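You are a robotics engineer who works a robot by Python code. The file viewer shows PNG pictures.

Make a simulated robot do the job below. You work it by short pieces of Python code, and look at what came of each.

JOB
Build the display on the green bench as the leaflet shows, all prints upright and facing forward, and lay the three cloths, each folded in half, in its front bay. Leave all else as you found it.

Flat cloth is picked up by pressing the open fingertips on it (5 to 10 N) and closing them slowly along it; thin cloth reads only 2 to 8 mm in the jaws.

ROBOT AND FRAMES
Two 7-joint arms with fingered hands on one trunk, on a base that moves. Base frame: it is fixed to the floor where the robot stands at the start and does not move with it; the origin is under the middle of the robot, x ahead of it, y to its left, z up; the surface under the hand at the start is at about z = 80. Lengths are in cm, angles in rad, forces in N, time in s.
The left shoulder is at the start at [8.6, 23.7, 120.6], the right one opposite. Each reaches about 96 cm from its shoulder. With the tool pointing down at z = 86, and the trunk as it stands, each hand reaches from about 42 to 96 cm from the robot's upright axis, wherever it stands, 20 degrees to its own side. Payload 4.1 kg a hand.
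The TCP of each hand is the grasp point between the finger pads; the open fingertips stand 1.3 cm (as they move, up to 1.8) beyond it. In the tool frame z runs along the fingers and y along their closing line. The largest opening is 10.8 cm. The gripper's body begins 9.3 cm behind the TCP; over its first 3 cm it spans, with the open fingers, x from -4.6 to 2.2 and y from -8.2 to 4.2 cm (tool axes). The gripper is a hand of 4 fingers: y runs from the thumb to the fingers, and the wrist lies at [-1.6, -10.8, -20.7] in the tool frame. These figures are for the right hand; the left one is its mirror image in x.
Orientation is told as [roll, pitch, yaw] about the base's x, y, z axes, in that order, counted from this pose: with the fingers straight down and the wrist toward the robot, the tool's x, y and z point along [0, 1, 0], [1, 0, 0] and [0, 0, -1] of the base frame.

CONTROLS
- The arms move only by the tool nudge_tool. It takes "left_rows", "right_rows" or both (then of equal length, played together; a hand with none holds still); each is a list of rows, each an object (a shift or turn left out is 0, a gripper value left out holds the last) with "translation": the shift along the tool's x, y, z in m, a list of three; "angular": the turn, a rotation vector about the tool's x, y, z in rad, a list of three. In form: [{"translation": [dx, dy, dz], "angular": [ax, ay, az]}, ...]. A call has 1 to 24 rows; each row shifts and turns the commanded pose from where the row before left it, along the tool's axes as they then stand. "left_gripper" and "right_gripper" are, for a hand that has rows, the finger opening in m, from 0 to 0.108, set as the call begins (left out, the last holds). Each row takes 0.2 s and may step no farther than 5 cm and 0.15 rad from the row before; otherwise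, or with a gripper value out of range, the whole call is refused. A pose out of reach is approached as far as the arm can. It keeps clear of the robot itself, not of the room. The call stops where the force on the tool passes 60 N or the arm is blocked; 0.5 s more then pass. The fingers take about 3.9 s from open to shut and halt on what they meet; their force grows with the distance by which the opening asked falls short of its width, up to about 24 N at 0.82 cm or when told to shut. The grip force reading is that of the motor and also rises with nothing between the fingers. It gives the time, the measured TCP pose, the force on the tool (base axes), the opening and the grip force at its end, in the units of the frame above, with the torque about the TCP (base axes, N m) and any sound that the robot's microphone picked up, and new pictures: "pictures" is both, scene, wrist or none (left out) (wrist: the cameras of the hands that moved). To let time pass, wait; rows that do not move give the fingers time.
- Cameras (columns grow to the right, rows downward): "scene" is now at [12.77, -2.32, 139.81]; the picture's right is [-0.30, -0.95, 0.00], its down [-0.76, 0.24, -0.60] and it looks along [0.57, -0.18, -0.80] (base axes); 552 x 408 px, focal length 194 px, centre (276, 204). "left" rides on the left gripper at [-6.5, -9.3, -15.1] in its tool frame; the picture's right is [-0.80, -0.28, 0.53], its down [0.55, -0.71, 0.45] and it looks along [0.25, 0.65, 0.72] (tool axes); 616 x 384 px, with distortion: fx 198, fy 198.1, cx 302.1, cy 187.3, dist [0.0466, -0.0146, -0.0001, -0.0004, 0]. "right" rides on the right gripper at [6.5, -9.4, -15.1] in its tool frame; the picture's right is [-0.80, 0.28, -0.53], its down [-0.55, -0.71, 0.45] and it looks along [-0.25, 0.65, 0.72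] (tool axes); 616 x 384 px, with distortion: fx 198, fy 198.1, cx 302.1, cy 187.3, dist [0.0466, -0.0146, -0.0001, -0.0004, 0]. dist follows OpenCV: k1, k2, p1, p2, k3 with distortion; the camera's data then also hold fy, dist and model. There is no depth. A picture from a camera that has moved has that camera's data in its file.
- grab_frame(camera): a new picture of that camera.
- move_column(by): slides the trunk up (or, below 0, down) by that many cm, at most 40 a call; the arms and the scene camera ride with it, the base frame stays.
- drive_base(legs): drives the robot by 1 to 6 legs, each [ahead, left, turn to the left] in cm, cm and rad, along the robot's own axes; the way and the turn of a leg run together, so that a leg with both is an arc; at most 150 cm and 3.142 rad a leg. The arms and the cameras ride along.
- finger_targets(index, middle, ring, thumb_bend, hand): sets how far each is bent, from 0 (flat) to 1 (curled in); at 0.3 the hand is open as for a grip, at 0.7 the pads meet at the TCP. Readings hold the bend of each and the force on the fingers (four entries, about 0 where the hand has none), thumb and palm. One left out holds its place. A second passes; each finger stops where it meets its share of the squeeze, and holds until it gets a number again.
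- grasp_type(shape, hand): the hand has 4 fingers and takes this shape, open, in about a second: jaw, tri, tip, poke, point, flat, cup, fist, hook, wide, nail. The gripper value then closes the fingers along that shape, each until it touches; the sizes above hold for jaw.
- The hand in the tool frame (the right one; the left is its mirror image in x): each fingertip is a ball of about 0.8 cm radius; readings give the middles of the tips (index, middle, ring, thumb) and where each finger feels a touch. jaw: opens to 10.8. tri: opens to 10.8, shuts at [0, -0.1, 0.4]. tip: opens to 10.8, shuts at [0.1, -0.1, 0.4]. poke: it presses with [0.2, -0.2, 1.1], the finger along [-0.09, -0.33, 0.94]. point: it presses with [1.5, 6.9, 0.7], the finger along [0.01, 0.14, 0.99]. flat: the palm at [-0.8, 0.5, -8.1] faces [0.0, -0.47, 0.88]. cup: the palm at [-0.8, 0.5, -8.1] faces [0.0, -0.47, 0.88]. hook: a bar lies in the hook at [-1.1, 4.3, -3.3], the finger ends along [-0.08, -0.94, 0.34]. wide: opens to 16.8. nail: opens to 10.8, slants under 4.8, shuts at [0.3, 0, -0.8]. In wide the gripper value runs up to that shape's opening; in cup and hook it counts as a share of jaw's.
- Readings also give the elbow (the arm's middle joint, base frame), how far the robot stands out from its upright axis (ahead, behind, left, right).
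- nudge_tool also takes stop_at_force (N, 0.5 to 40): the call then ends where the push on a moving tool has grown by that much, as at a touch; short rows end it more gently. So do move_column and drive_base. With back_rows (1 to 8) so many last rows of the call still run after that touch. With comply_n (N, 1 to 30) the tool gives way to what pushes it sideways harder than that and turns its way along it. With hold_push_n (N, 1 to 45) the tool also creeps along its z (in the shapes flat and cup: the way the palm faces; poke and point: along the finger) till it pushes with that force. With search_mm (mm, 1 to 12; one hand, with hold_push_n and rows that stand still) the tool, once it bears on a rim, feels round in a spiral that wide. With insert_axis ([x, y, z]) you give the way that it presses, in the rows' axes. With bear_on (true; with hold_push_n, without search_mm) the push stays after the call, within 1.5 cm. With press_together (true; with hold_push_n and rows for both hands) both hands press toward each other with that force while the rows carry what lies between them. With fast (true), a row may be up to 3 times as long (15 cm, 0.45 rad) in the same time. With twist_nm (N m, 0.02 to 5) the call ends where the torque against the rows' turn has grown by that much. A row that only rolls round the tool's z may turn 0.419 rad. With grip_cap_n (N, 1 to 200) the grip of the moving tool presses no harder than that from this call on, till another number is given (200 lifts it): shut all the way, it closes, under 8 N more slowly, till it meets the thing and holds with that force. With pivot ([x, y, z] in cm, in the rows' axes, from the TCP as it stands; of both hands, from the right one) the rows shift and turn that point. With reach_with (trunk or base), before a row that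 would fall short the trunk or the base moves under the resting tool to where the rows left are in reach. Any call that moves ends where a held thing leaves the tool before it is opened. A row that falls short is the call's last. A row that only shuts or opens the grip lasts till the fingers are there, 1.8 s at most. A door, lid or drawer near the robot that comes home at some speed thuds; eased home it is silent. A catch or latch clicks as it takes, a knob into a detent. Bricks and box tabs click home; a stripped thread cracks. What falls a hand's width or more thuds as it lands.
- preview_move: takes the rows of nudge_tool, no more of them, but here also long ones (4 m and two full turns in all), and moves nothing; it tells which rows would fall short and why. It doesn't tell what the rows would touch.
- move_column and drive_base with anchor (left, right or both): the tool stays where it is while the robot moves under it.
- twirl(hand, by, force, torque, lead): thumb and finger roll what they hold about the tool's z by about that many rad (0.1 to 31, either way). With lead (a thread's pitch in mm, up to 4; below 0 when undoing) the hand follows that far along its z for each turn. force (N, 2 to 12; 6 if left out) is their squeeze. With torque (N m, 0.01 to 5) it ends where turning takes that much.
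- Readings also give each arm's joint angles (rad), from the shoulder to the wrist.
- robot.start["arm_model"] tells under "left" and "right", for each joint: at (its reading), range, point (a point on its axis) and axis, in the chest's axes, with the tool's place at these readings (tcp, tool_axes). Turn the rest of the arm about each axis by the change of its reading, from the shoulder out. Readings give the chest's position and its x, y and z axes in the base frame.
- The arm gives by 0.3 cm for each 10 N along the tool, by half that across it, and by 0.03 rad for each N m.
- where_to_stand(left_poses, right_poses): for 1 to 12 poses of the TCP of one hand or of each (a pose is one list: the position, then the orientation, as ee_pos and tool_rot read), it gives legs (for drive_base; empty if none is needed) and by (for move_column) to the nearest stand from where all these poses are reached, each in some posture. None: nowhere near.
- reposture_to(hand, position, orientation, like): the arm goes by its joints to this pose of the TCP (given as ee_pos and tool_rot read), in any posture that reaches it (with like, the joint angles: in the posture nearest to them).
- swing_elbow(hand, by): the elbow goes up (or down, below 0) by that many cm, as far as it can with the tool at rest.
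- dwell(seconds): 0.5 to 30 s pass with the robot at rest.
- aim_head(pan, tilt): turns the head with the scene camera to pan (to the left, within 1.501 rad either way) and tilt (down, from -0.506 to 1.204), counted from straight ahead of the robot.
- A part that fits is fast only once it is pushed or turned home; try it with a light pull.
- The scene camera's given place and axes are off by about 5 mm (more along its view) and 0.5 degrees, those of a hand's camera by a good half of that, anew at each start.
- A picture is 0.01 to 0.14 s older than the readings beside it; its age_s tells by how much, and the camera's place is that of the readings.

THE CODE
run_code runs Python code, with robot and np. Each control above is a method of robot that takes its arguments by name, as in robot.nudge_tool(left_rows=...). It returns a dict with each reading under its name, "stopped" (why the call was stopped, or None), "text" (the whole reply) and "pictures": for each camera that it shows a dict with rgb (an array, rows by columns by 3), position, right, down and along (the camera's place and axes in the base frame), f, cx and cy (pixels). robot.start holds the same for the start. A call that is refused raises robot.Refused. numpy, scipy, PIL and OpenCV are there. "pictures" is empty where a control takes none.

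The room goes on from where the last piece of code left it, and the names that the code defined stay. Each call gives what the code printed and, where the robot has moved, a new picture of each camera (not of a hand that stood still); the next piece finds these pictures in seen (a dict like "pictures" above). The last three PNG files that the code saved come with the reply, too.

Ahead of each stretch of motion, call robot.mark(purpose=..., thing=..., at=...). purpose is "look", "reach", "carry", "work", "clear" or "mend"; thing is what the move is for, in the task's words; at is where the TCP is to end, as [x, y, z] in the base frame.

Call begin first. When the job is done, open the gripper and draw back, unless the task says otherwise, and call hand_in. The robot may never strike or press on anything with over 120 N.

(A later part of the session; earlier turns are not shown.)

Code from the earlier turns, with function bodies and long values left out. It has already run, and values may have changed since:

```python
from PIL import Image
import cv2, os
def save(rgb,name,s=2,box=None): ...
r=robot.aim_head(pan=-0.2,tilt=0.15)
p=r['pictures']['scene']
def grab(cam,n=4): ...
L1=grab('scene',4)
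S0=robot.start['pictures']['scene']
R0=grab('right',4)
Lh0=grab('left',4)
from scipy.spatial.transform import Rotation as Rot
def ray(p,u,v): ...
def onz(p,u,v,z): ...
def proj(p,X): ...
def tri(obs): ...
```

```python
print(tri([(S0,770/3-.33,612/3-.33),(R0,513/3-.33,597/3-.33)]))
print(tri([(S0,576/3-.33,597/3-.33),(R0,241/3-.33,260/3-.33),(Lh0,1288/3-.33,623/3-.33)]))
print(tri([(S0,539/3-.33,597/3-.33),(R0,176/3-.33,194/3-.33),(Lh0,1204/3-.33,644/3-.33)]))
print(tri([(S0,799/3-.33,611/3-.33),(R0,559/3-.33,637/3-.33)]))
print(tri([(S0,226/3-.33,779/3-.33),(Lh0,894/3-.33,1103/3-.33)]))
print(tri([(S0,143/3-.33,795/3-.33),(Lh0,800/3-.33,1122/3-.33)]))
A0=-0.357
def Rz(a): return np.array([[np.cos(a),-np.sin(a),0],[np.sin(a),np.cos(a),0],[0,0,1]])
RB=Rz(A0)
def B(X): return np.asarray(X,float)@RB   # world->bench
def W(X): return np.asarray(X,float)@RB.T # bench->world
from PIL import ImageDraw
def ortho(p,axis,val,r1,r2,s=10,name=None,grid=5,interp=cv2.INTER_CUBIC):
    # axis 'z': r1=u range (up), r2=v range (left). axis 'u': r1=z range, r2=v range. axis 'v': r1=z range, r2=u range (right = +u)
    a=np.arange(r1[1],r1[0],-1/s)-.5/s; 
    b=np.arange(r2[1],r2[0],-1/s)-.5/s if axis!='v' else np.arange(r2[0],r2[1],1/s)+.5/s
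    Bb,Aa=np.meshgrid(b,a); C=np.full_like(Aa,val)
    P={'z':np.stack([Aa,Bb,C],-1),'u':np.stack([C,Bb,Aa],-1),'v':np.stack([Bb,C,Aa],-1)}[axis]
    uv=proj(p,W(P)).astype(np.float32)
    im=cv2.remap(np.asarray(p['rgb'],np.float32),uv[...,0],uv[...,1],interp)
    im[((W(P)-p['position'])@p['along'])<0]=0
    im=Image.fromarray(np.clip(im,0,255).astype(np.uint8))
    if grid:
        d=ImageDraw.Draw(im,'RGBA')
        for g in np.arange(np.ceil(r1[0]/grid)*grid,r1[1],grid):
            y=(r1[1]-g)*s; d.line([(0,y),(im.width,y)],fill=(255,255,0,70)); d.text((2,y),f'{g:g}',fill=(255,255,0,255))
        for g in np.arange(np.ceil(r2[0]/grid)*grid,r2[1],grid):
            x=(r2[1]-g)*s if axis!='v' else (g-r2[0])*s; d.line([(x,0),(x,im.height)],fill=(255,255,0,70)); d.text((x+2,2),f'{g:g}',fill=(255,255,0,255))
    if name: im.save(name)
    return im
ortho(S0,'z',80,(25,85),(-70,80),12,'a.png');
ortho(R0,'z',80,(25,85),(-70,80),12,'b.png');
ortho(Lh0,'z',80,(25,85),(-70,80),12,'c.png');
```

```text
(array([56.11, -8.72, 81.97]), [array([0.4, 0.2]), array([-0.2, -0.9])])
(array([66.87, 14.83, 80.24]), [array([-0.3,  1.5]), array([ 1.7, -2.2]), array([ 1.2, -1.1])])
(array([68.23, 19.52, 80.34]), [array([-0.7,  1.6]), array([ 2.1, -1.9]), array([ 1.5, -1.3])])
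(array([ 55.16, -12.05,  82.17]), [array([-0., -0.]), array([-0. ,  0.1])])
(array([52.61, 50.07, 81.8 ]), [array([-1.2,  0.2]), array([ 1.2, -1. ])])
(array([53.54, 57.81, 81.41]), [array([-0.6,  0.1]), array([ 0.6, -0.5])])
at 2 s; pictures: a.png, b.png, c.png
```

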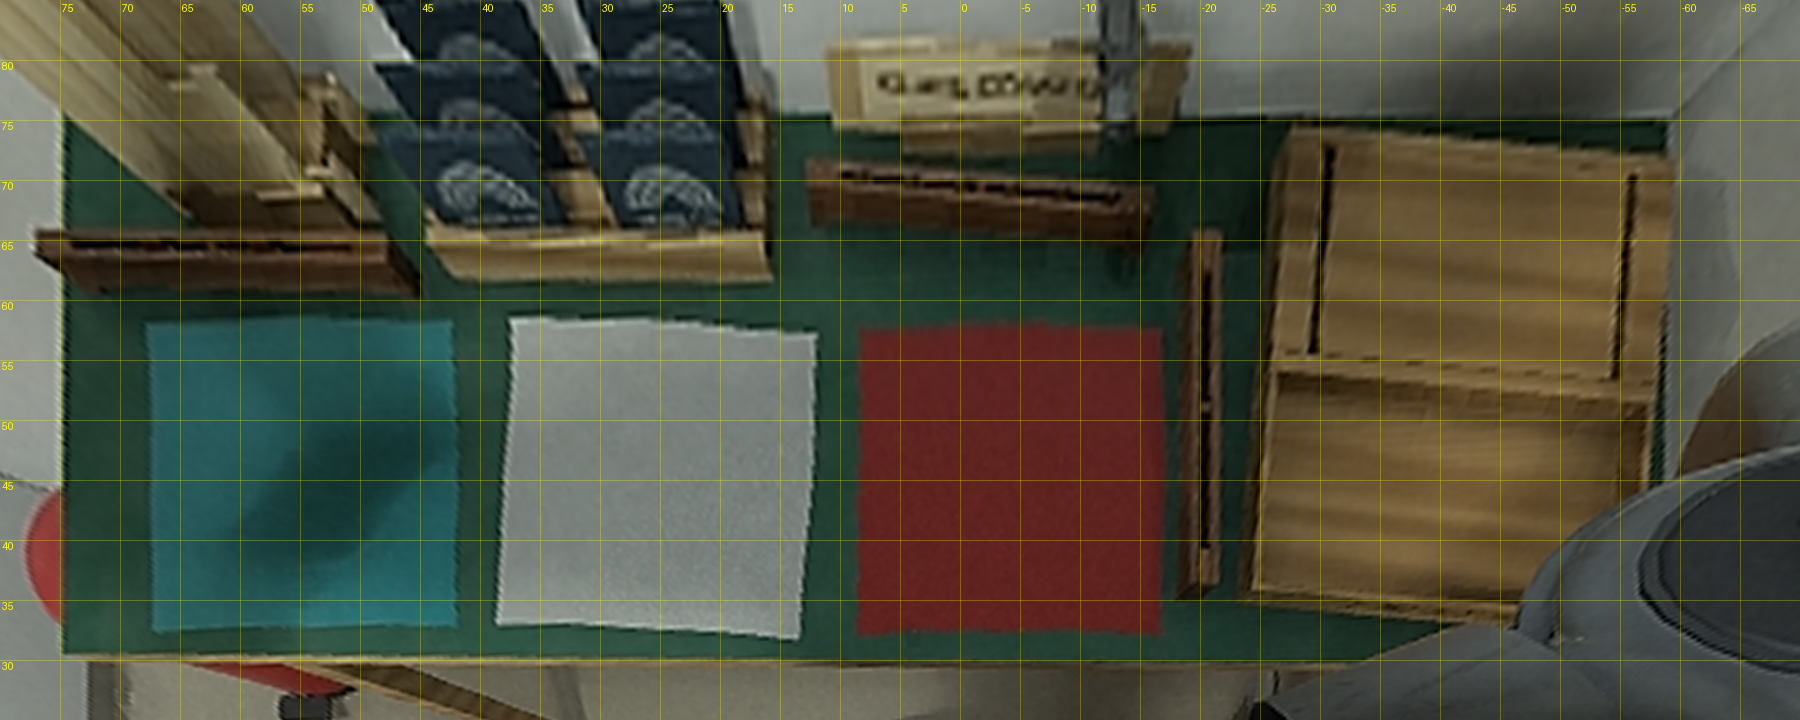

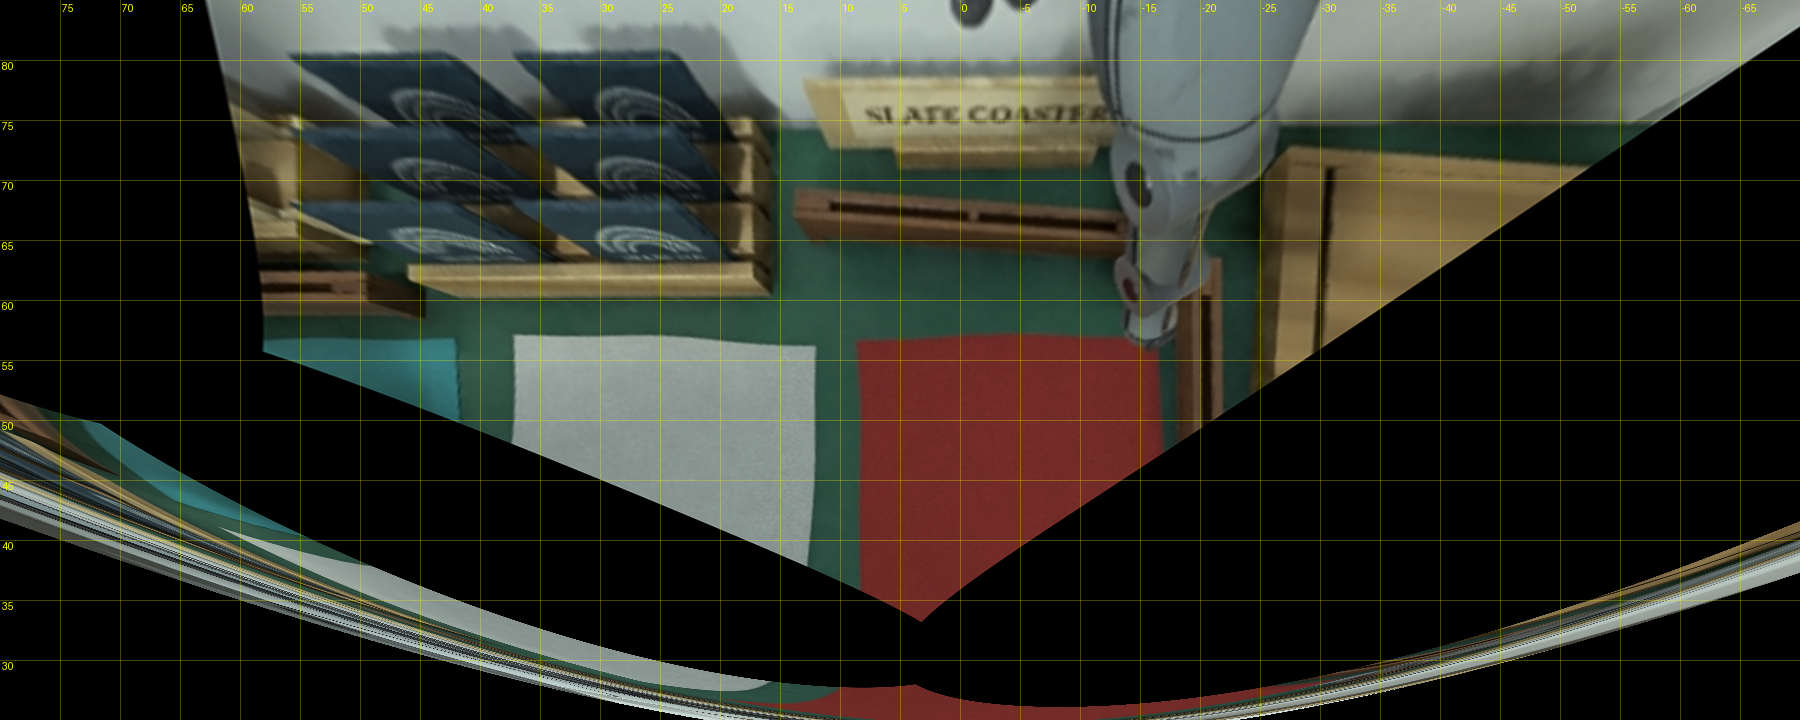

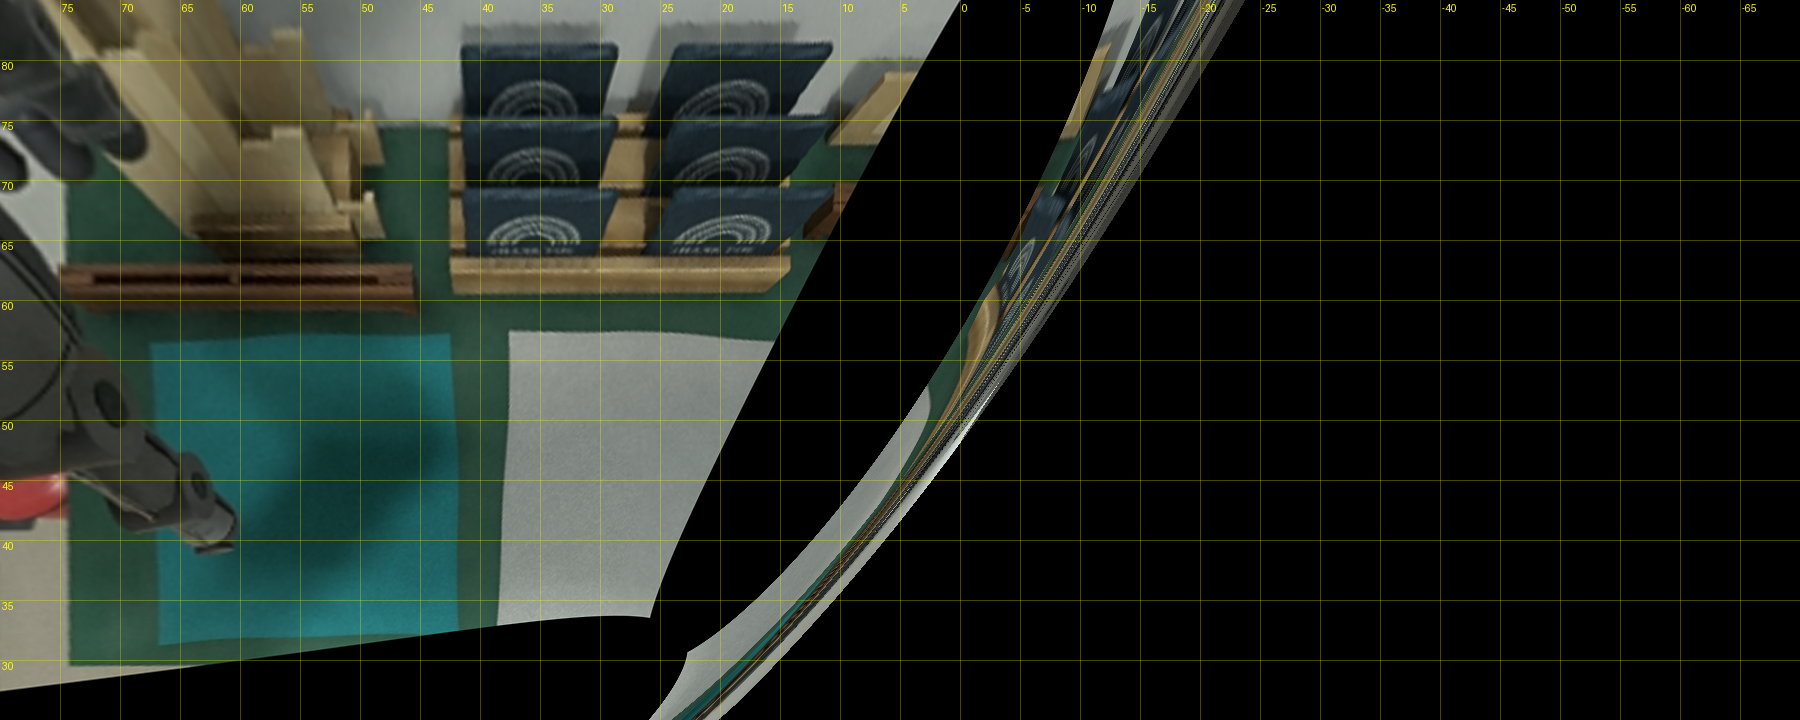

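```python
robot.mark(purpose="look", thing="display base and room beside the bench", at=[51.0,-23.55,103.42])
r=robot.aim_head(pan=-1.15,tilt=0.7)
S1=grab('scene',3)
print({a:b for a,b in S1.items() if a!='rgb'})
save(S1['rgb'],'a.png',3)
```

```text
{'position': array([  9.08,  -8.01, 141.68]), 'right': array([-0.91, -0.41,  0.  ]), 'down': array([-0.27,  0.59, -0.76]), 'along': array([ 0.31, -0.7 , -0.65]), 'f': 193.9, 'cx': 276.0, 'cy': 204.0, 'age_s': 0.082}
at 3 s; pictures: scene, a.png
```

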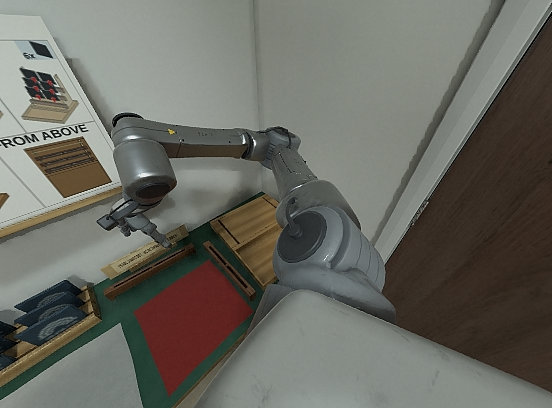

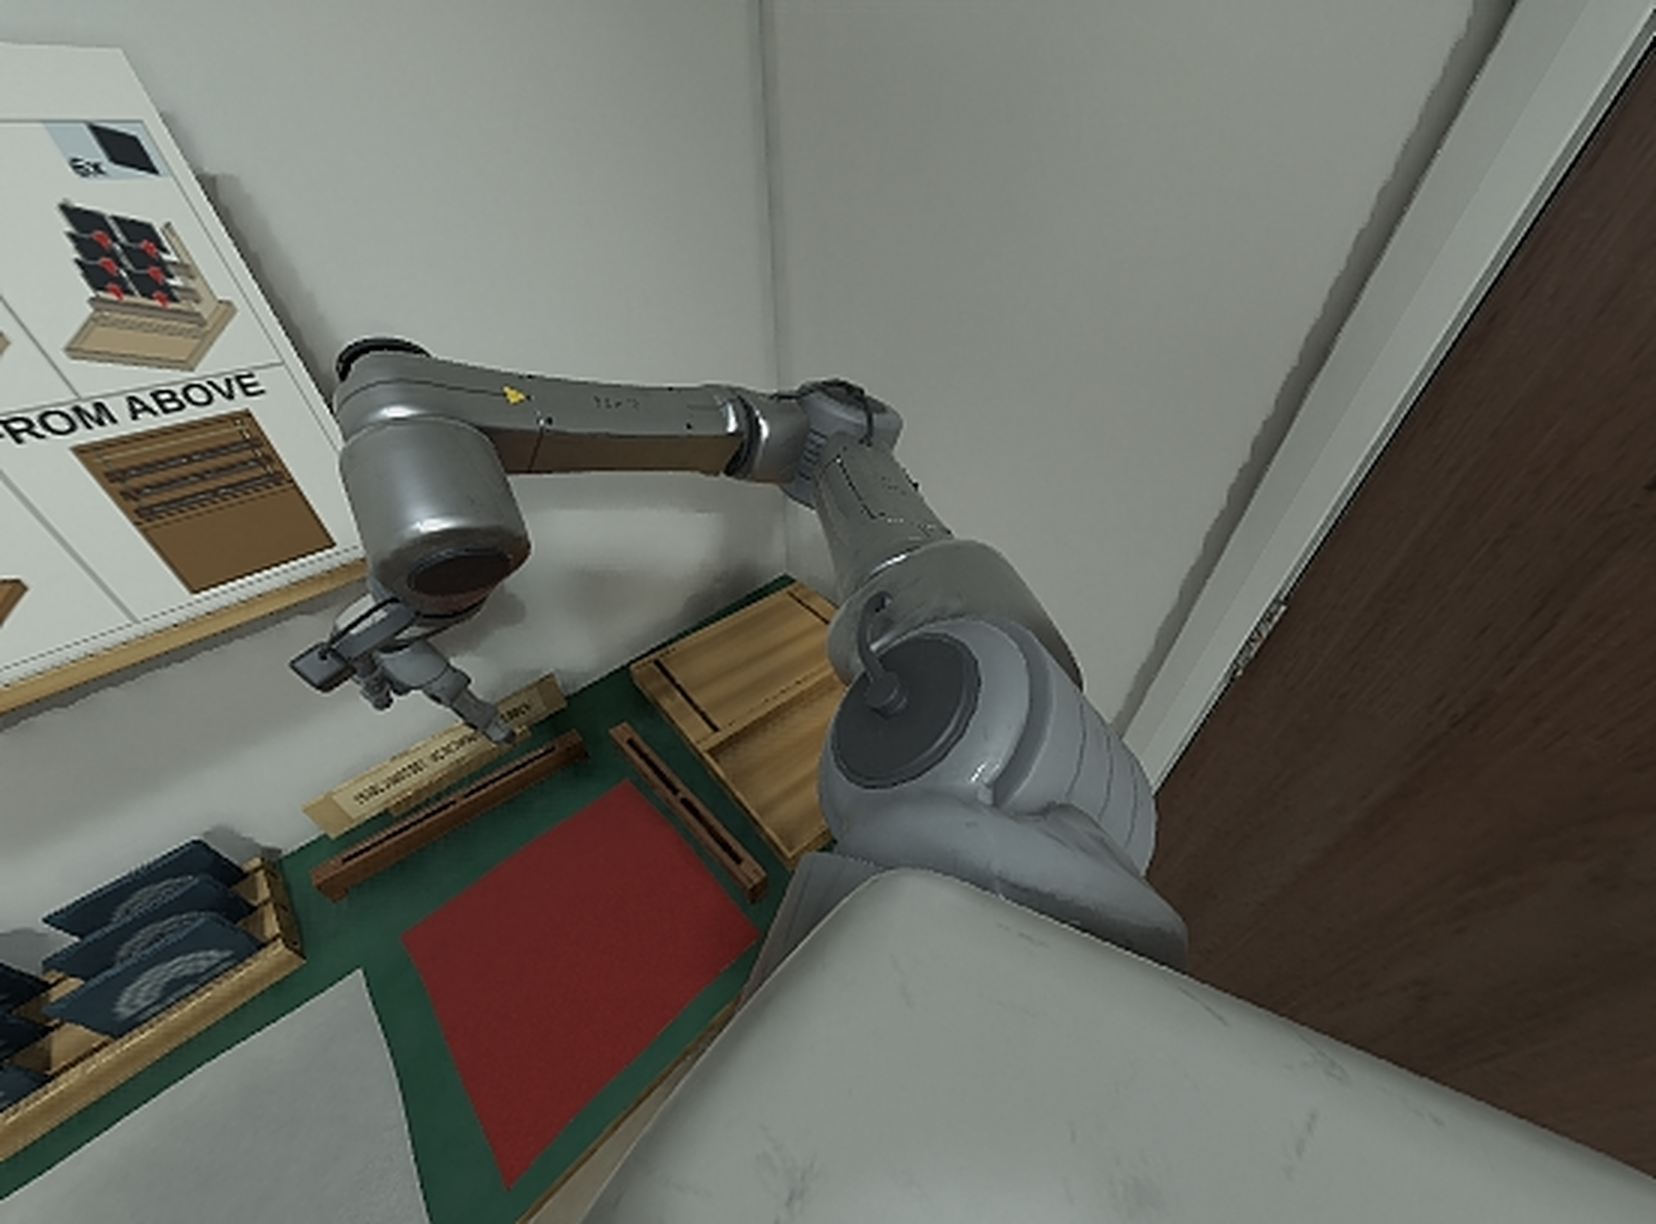

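```python
def onplane(p,u,v,axis,val):
    d=B(ray(p,u,v)); o=B(p['position']); i='uvz'.index(axis)
    return o+d*(val-o[i])/d[i]
def px(x,s,o=0): return o+(x+.5)/s-.5
print('corner',onplane(S1,px(765,3),px(10,3),'u',75),onplane(S1,px(787,3),px(560,3),'u',75),onplane(S0,px(1640,3),px(118,3),'u',75))
print('door frame',onplane(S1,px(1500,3),px(10,3),'v',-60),onplane(S1,px(1130,3),px(730,3),'v',-60),onplane(S1,px(1650,3),px(45,3),'v',-60))
for uu in (67,70,73):
    print('shelf',uu,onplane(S0,px(500,3),px(302,3),'u',uu),onplane(L1,px(597,3),px(850,3),'u',uu),onplane(R0,px(1420,3),px(492,3),'u',uu),onplane(R0,px(875,3),px(2,3),'u',uu),onplane(Lh0,px(1238,3),px(2,3),'u',uu))
AM=robot.start['arm_model']
def fk(hand,q,full=False):
    m=AM[hand]; R=np.eye(3); t=np.zeros(3); pts=[]; axs=[]
    for i in range(7):
        a=np.array(m['axis'][i],float); a/=np.linalg.norm(a); p=np.array(m['point'][i],float)
        pts.append(R@p+t); axs.append(R@a)
        Ri=Rot.from_rotvec(a*(q[i]-m['at'][i])).as_matrix()
        t=t+R@(p-Ri@p); R=R@Ri
    P=R@np.array(m['tcp'])+t; T=R@np.array(m['tool_axes']).T
    return (P,T,np.array(pts),np.array(axs)) if full else (P,T)
print(fk('left',r['left_joint angles'],True))
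T0=np.array([[0,1,0],[1,0,0],[0,0,-1.]]).T
def rpy2R(rpy): return Rot.from_euler('xyz',rpy).as_matrix()@T0
def R2rpy(R): return Rot.from_matrix(R@T0.T).as_euler('xyz')
pv=robot.preview_move(left_rows=[{'translation':[0.1,0,0],'angular':[0,0,0.3]}])
print(pv)
st=r
```

```text
corner [ 75.   -59.92 150.24] [ 75.   -59.    83.07] [ 75.   -59.4  126.35]
door frame [ 16.82 -60.   146.23] [ 16.28 -60.    87.31] [ 10.46 -60.   144.62]
shelf 67 [ 67.    35.55 113.64] [ 67.    36.42 112.76] [ 67.    -9.64 114.6 ] [ 67.    13.3  111.82] [ 67.    34.44 110.13]
shelf 70 [ 70.    37.39 112.19] [ 70.    38.31 110.81] [ 70.   -10.79 114.05] [ 70.    15.29 110.89] [ 70.    33.89 108.75]
shelf 73 [ 73.    39.23 110.75] [ 73.    40.21 108.85] [ 73.   -11.94 113.51] [ 73.    17.28 109.97] [ 73.    33.35 107.38]
(array([ 60.07,  29.11, -12.14]), array([[-0.  ,  1.  ,  0.01],
       [ 1.  ,  0.  , -0.  ],
       [-0.  ,  0.01, -1.  ]]), array([[ 6.56, 16.56,  0.05],
       [ 8.15, 23.72,  0.72],
       [13.81, 33.38, -1.8 ],
       [29.75, 54.59, -6.78],
       [36.49, 46.74, -2.97],
       [49.12, 30.75,  8.49],
       [52.46, 30.74,  4.13]]), array([[ 0.  , -0.96, -0.3 ],
       [ 0.68, -0.22,  0.7 ],
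       [-0.49, -0.84,  0.22],
       [ 0.15, -0.33, -0.93],
       [-0.36,  0.86, -0.36],
       [-0.69, -0.51, -0.52],
       [-0.61,  0.  ,  0.8 ]]))
{'stopped': None, 'text': 'every row is in reach\nleft fingertips at the last pose, as now bent (base frame): [[66.2, 36.5, 106.9], [66.8, 38.3, 106.9], [67.4, 40.0, 107.3], [55.1, 41.6, 107.1]]', 'every row is in reach': '', 'left fingertips at the last pose, as now bent (base frame)': [[66.2, 36.5, 106.9], [66.8, 38.3, 106.9], [67.4, 40.0, 107.3], [55.1, 41.6, 107.1]], 'pictures': {}}
at 3 s; pictures: scene
```

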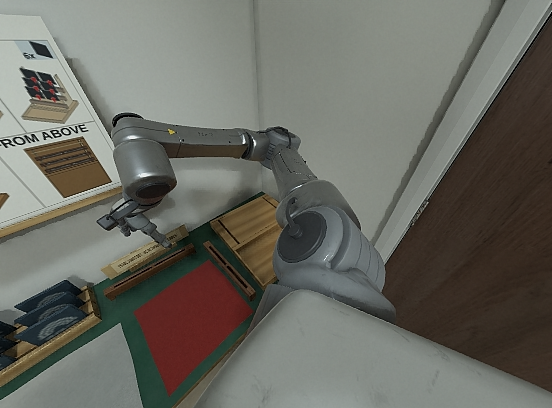

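```python
save(L1['rgb'],'a.png',12,(85,268,190,400))
save(Lh0['rgb'],'b.png',9,(205,85,400,240))
save(S0['rgb'],'c.png',12,(70,92,190,200))
print(B(onz(S0,px(10,3),px(1040,3),0)),B(onz(S0,px(170,3),px(825,3),0)), 'leg',B(onz(S0,px(528,3),px(900,3),0)))
```

```text
[  6.46 160.5    0.  ] [ 47.39 159.13   0.  ] leg [35.52 69.23  0.  ]
at 3 s; pictures: a.png, b.png, c.png
```

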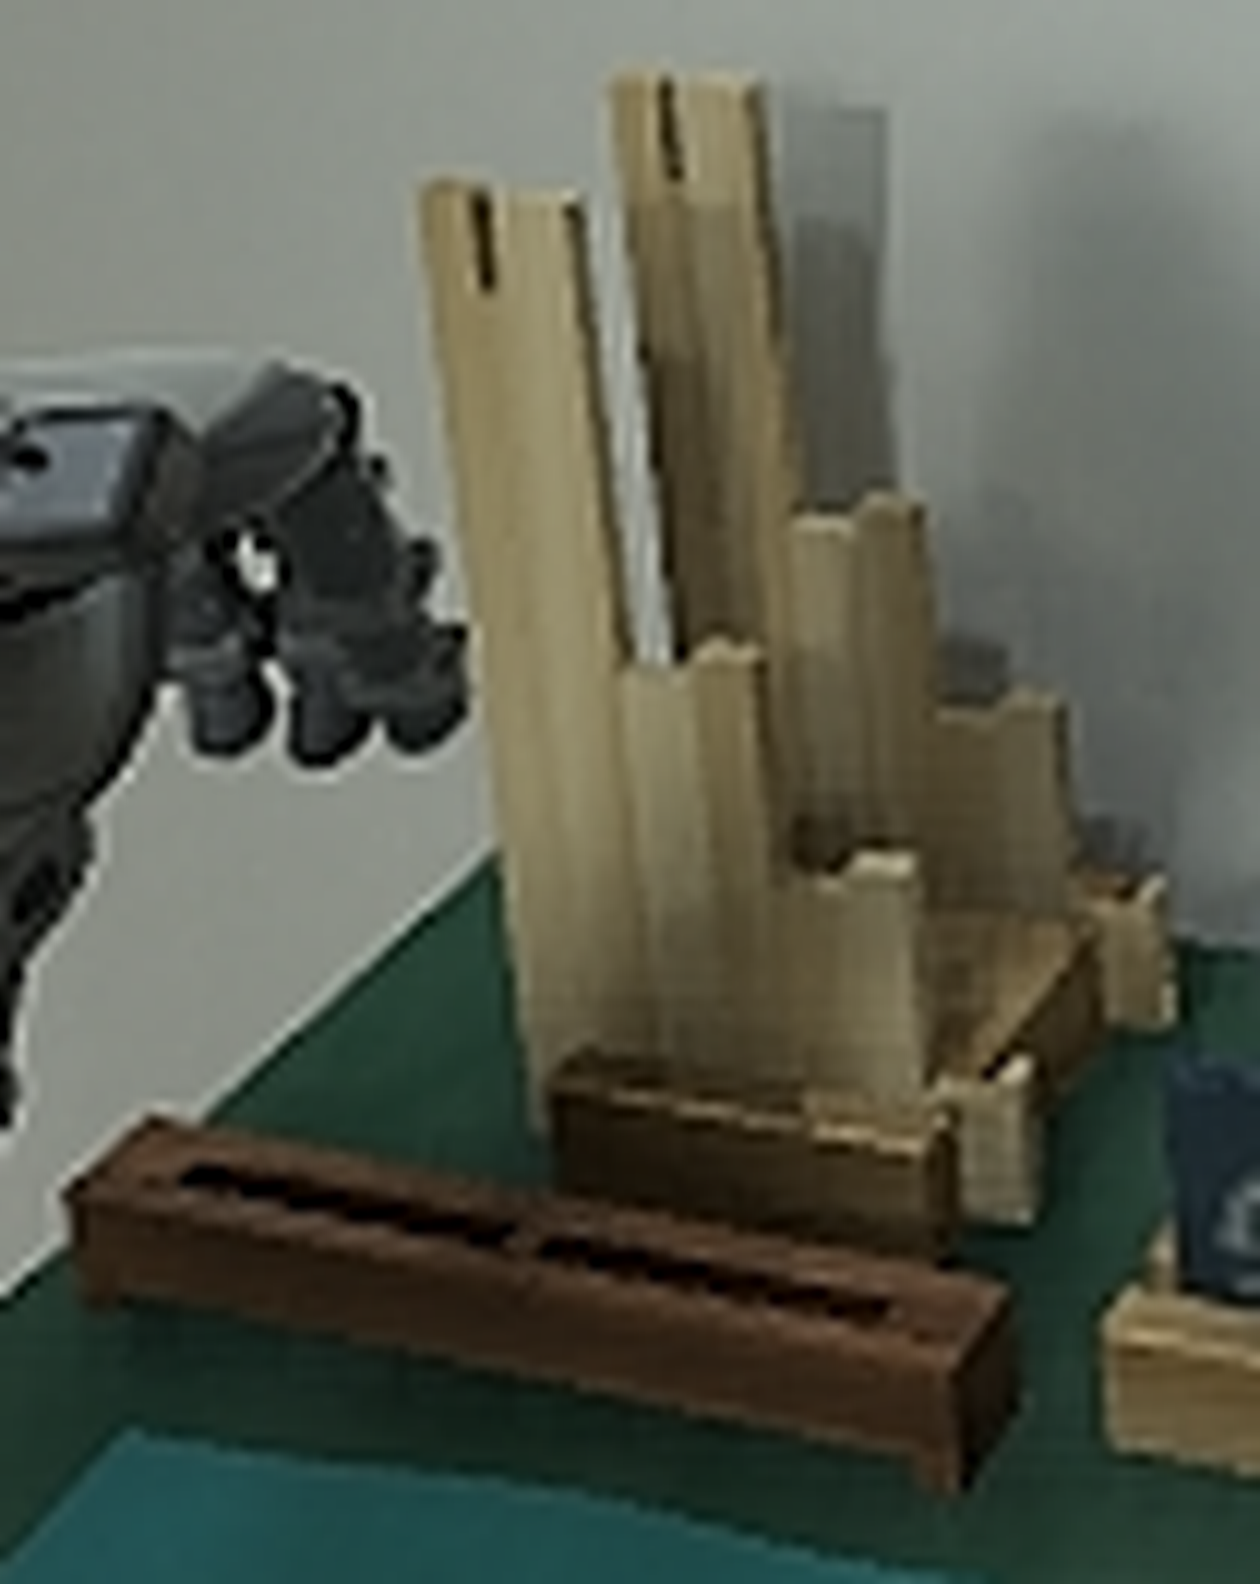

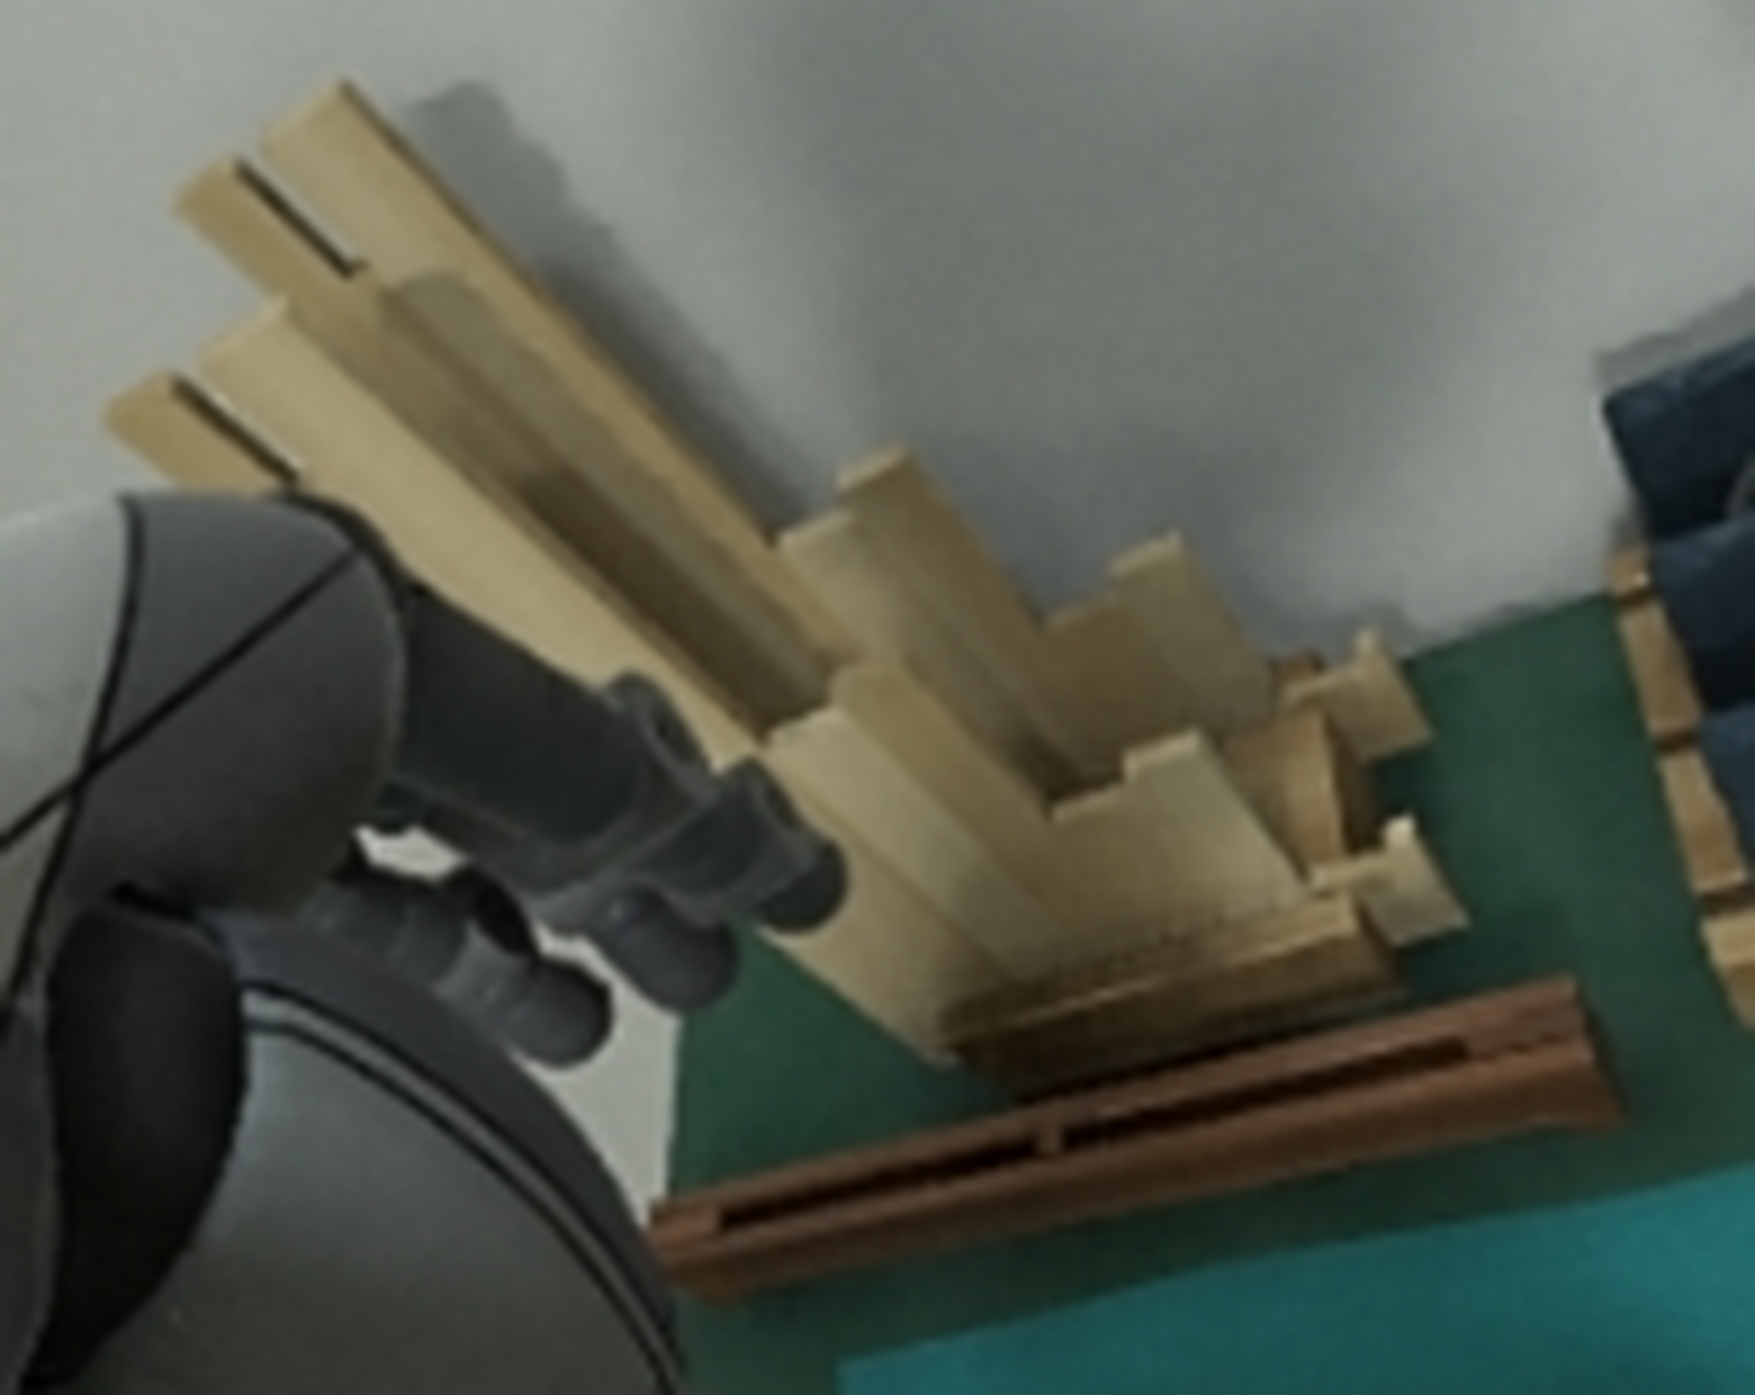

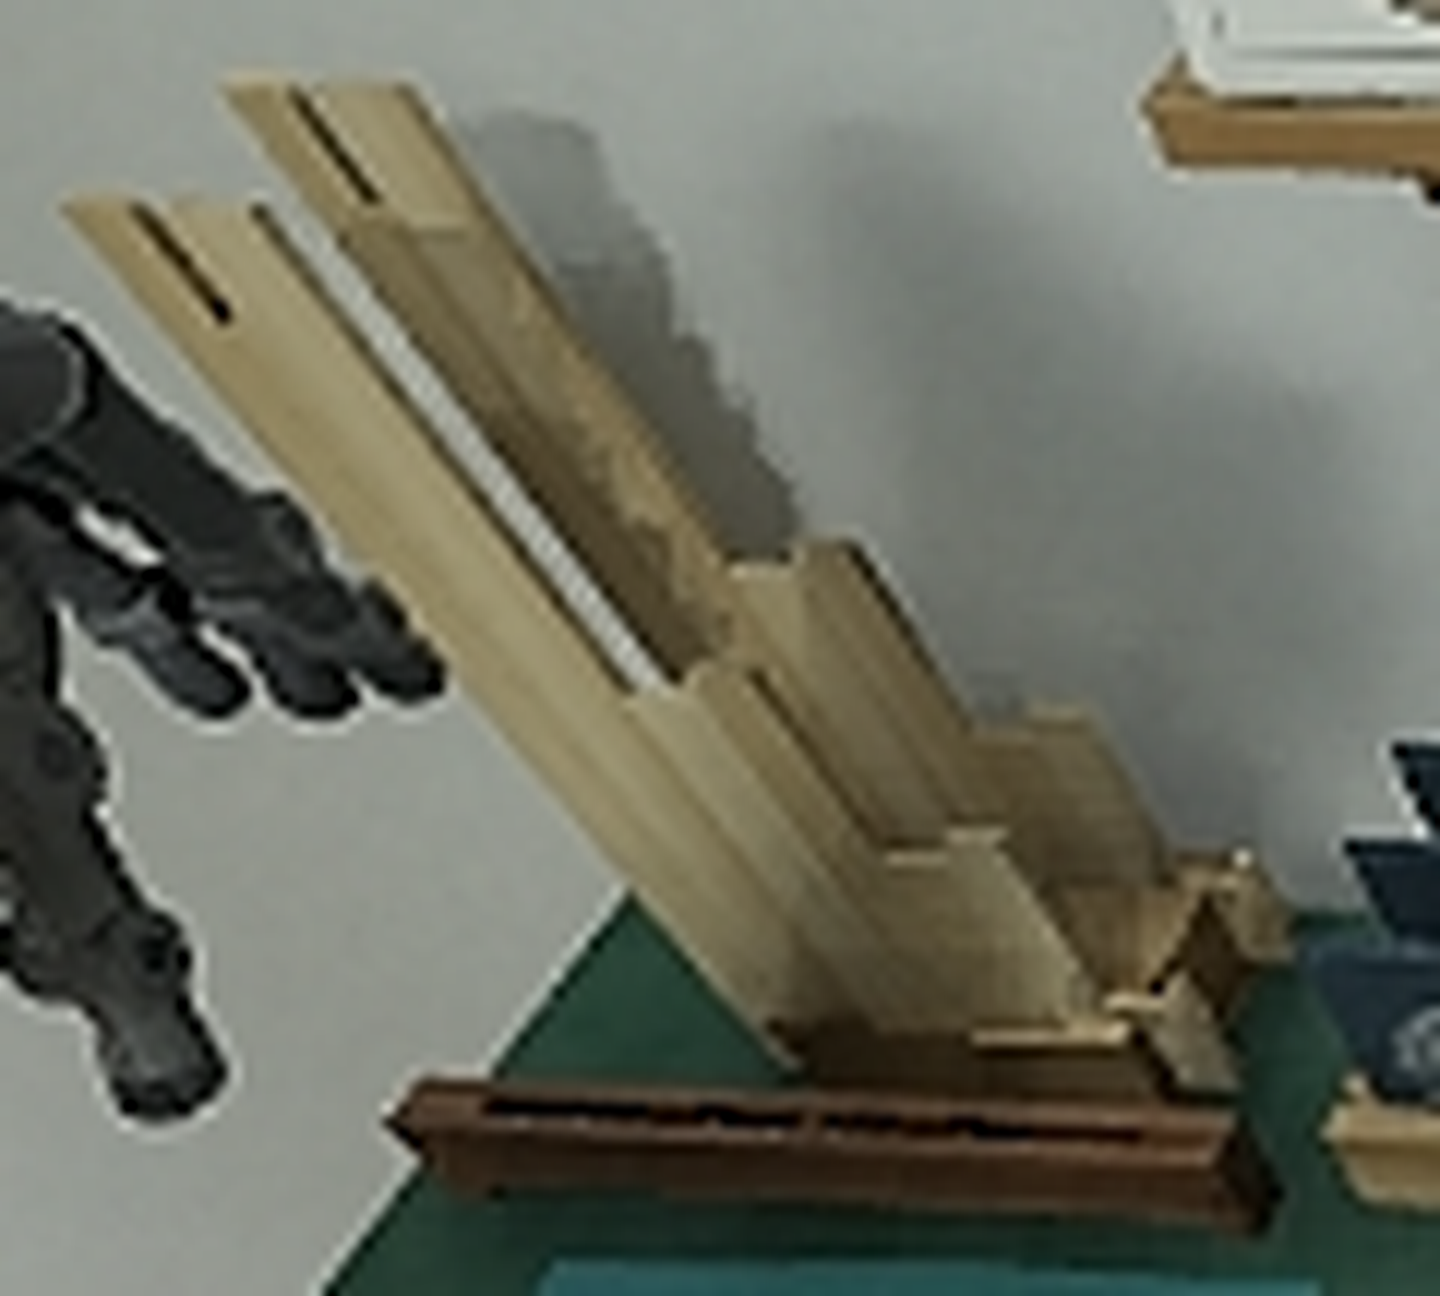

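```python
from scipy.optimize import least_squares
CAL={'scene':np.zeros(6),'left':np.zeros(6),'right':np.zeros(6)}
def corr(p,cal=None):
    c=(cal or CAL)[p['cam']]
    M=np.stack([p['right'],p['down'],p['along']],1)
    U_,_,V_=np.linalg.svd(M); M=U_@V_
    M2=M@Rot.from_rotvec(c[3:]).as_matrix()
    q=dict(p); q['position']=p['position']+M@c[:3]; q['right'],q['down'],q['along']=M2.T
    return q
IM={}
for n,p,c in [('S0',S0,'scene'),('S1',S1,'scene'),('L1',L1,'scene'),('R0',R0,'right'),('Lh0',Lh0,'left')]:
    p['cam']=c; IM[n]=p
OBS={}
def add(img,s,o,**pts):
    for k,(x,y) in pts.items(): OBS.setdefault(k,{})[img]=(px(x,s,o[0]),px(y,s,o[1]))
add('S0',3,(0,0),t_tblFL=(143,795),t_tblBL=(367,502),t_tblBR=(1275,532),c_tealFL=(226,779),c_tealFR=(463,787),c_tealBR=(539,597),c_tealBL=(349,591),c_wBR=(770,612),c_wBL=(576,597),c_rFL=(778,808),c_rFR=(1026,820),c_rBR=(995,619),c_rBL=(799,611))
add('S1',3,(0,0),c_wBR=(360,968),c_rBL=(402,937),c_rBR=(626,777),c_rFR=(759,938),c_rFL=(510,1189),t_tblBR=(786,574))
add('R0',3,(0,0),c_wBR=(513,597),c_wBL=(241,260),c_tealBR=(176,194),c_rBL=(559,637))
add('Lh0',3,(0,0),c_wBL=(1288,623),c_tealBR=(1204,644),c_tealBL=(895,710),c_tealFL=(894,1103),t_tblFL=(800,1122))
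add('L1',12,(85,268),u1TL=(412,185),u2TL=(603,76),u2TR=(765,76),u1BR=(1030,1222),u2BR=(1178,1028),u2lip3=(925,500),u2lip2=(1062,692),u1lip2=(918,855),c_tealBL=(128,1432),u1BL=(535,1138),u1slot=(486,293),u2slot=(675,182))
add('Lh0',9,(205,85),u1TL=(100,413),u2TL=(170,203),u2TR=(348,77),u1BR=(1468,923),u2BR=(1432,738),u2lip3=(908,447),u2lip2=(1180,530),u1lip2=(1200,728),u1BL=(938,1068),u1slot=(298,485),u2slot=(353,277))
add('S0',12,(70,92),u1TL=(58,205),u2TL=(215,88),u2TR=(415,80),u1BR=(1240,1090),u2BR=(1295,958),u2lip3=(858,540),u2lip2=(1092,706),u1lip2=(1008,828),u1BL=(795,1072),u1slot=(228,323),u2slot=(374,205))
PTS={}
def BA(tz=80.0,tzs=0.3,verbose=True,extra=None):
    names=[k for k in OBS if len(OBS[k])>=2]
    X0=[tri([(corr(IM[i]),*OBS[k][i]) for i in OBS[k]])[0] for k in names]
    cams=list(CAL)
    x0=np.concatenate([CAL[c] for c in cams]+[[tz]]+X0)
    def res(x):
        cal={c:x[6*i:6*i+6] for i,c in enumerate(cams)}; z=x[18]; X=x[19:].reshape(-1,3)
        cs={i:corr(IM[i],cal) for i in IM}
        out=[]
        for k,Xk in zip(names,X):
            for i,uv in OBS[k].items(): out+=list((proj(cs[i],Xk)-uv)/0.5)
            if k.startswith('t_'): out.append((Xk[2]-z)/0.03)
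            if k.startswith('c_'): out.append((Xk[2]-z-0.15)/0.08)
        for c in cams:
            s=1 if c=='scene' else .6
            out+=list(cal[c][:3]/(0.5*s))+list(cal[c][3:]/(0.009*s))
        out.append((z-tz)/tzs)
        if extra: out+=list(extra(cal,dict(zip(names,X))))
        return np.array(out)
    s=least_squares(res,x0,loss='soft_l1',f_scale=2)
    for i,c in enumerate(cams): CAL[c]=s.x[6*i:6*i+6]
    X=s.x[19:].reshape(-1,3)
    for c in cams: print(c,CAL[c][:3],np.degrees(CAL[c][3:]))
    print('table z',s.x[18])
    for k,Xk in zip(names,X):
        PTS[k]=B(Xk)
        if verbose: print(k,B(Xk),{i:np.round(proj(corr(IM[i]),Xk)-uv,1).tolist() for i,uv in OBS[k].items()})
BA(tzs=1.0)
```

```text
scene [-0.14  0.13  0.57] [-0.22 -0.26 -0.56]
left [ 0.11 -0.07 -0.1 ] [ 0.14  0.06 -0.18]
right [ 0.04 -0.22  0.08] [0.06 0.13 0.15]
table z 79.99503836297531
t_tblFL [29.64 73.85 79.99] {'S0': [-0.0, -0.7], 'Lh0': [0.0, 0.3]}
t_tblBR [ 74.93 -57.6   79.99] {'S0': [0.1, 0.0], 'S1': [-0.1, 0.0]}
c_tealFL [31.45 66.26 80.15] {'S0': [-0.4, 0.2], 'Lh0': [0.3, -0.2]}
c_tealBR [57.11 42.24 80.16] {'S0': [0.0, -0.1], 'R0': [0.0, 0.1], 'Lh0': [-0.1, 0.2]}
c_tealBL [56.42 67.06 80.15] {'S0': [-0.0, 0.3], 'Lh0': [0.1, -0.2], 'L1': [-0.1, -0.0]}
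c_wBR [56.42 12.16 80.14] {'S0': [0.2, 0.1], 'S1': [0.3, 0.0], 'R0': [-0.1, -0.3]}
c_wBL [57.48 37.26 80.15] {'S0': [0.6, -0.3], 'R0': [0.0, -0.1], 'Lh0': [-0.1, 0.3]}
c_rFL [31.83  8.42 80.14] {'S0': [0.3, 0.2], 'S1': [-0.2, -0.0]}
c_rFR [ 32.13 -16.17  80.15] {'S0': [-0.8, 0.0], 'S1': [0.6, -0.3]}
c_rBR [ 57.33 -16.17  80.14] {'S0': [0.1, -0.6], 'S1': [0.2, 0.5]}
c_rBL [56.81  8.65 80.14] {'S0': [-0.2, 0.0], 'S1': [-0.3, -0.1], 'R0': [0.1, 0.2]}
u1TL [ 64.75  63.36 110.67] {'L1': [0.3, 0.2], 'Lh0': [-0.1, 0.1], 'S0': [-0.1, -0.1]}
u2TL [ 70.9   63.63 110.52] {'L1': [0.1, 0.1], 'Lh0': [0.0, 0.1], 'S0': [-0.1, -0.2]}
u2TR [ 72.44  59.59 110.06] {'L1': [0.1, 0.2], 'Lh0': [-0.1, -0.0], 'S0': [0.0, 0.1]}
u1BR [65.04 47.56 80.52] {'L1': [-0.1, -0.1], 'Lh0': [-0.0, 0.2], 'S0': [0.2, -0.2]}
u2BR [71.15 47.58 80.58] {'L1': [-1.0, -0.3], 'Lh0': [0.1, -0.1], 'S0': [0.8, 0.3]}
u2lip3 [71.56 54.72 97.13] {'L1': [-0.0, 0.3], 'Lh0': [-0.1, -0.2], 'S0': [0.0, 0.1]}
u2lip2 [71.56 50.43 91.29] {'L1': [0.3, 0.1], 'Lh0': [-0.0, 0.1], 'S0': [-0.3, -0.0]}
u1lip2 [65.4  50.35 91.45] {'L1': [0.1, 0.1], 'Lh0': [-0.0, -0.2], 'S0': [-0.2, 0.2]}
u1BL [65.42 64.1  79.67] {'L1': [0.2, -0.0], 'Lh0': [0.0, -0.1], 'S0': [-0.4, 0.3]}
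u1slot [ 65.2   62.04 107.39] {'L1': [0.0, -0.0], 'Lh0': [-0.0, -0.1], 'S0': [-0.0, 0.2]}
u2slot [ 71.28  62.07 107.25] {'L1': [-0.3, -0.4], 'Lh0': [0.1, -0.0], 'S0': [0.0, 0.2]}
at 3 s; pictures: none, as the robot has not moved
```

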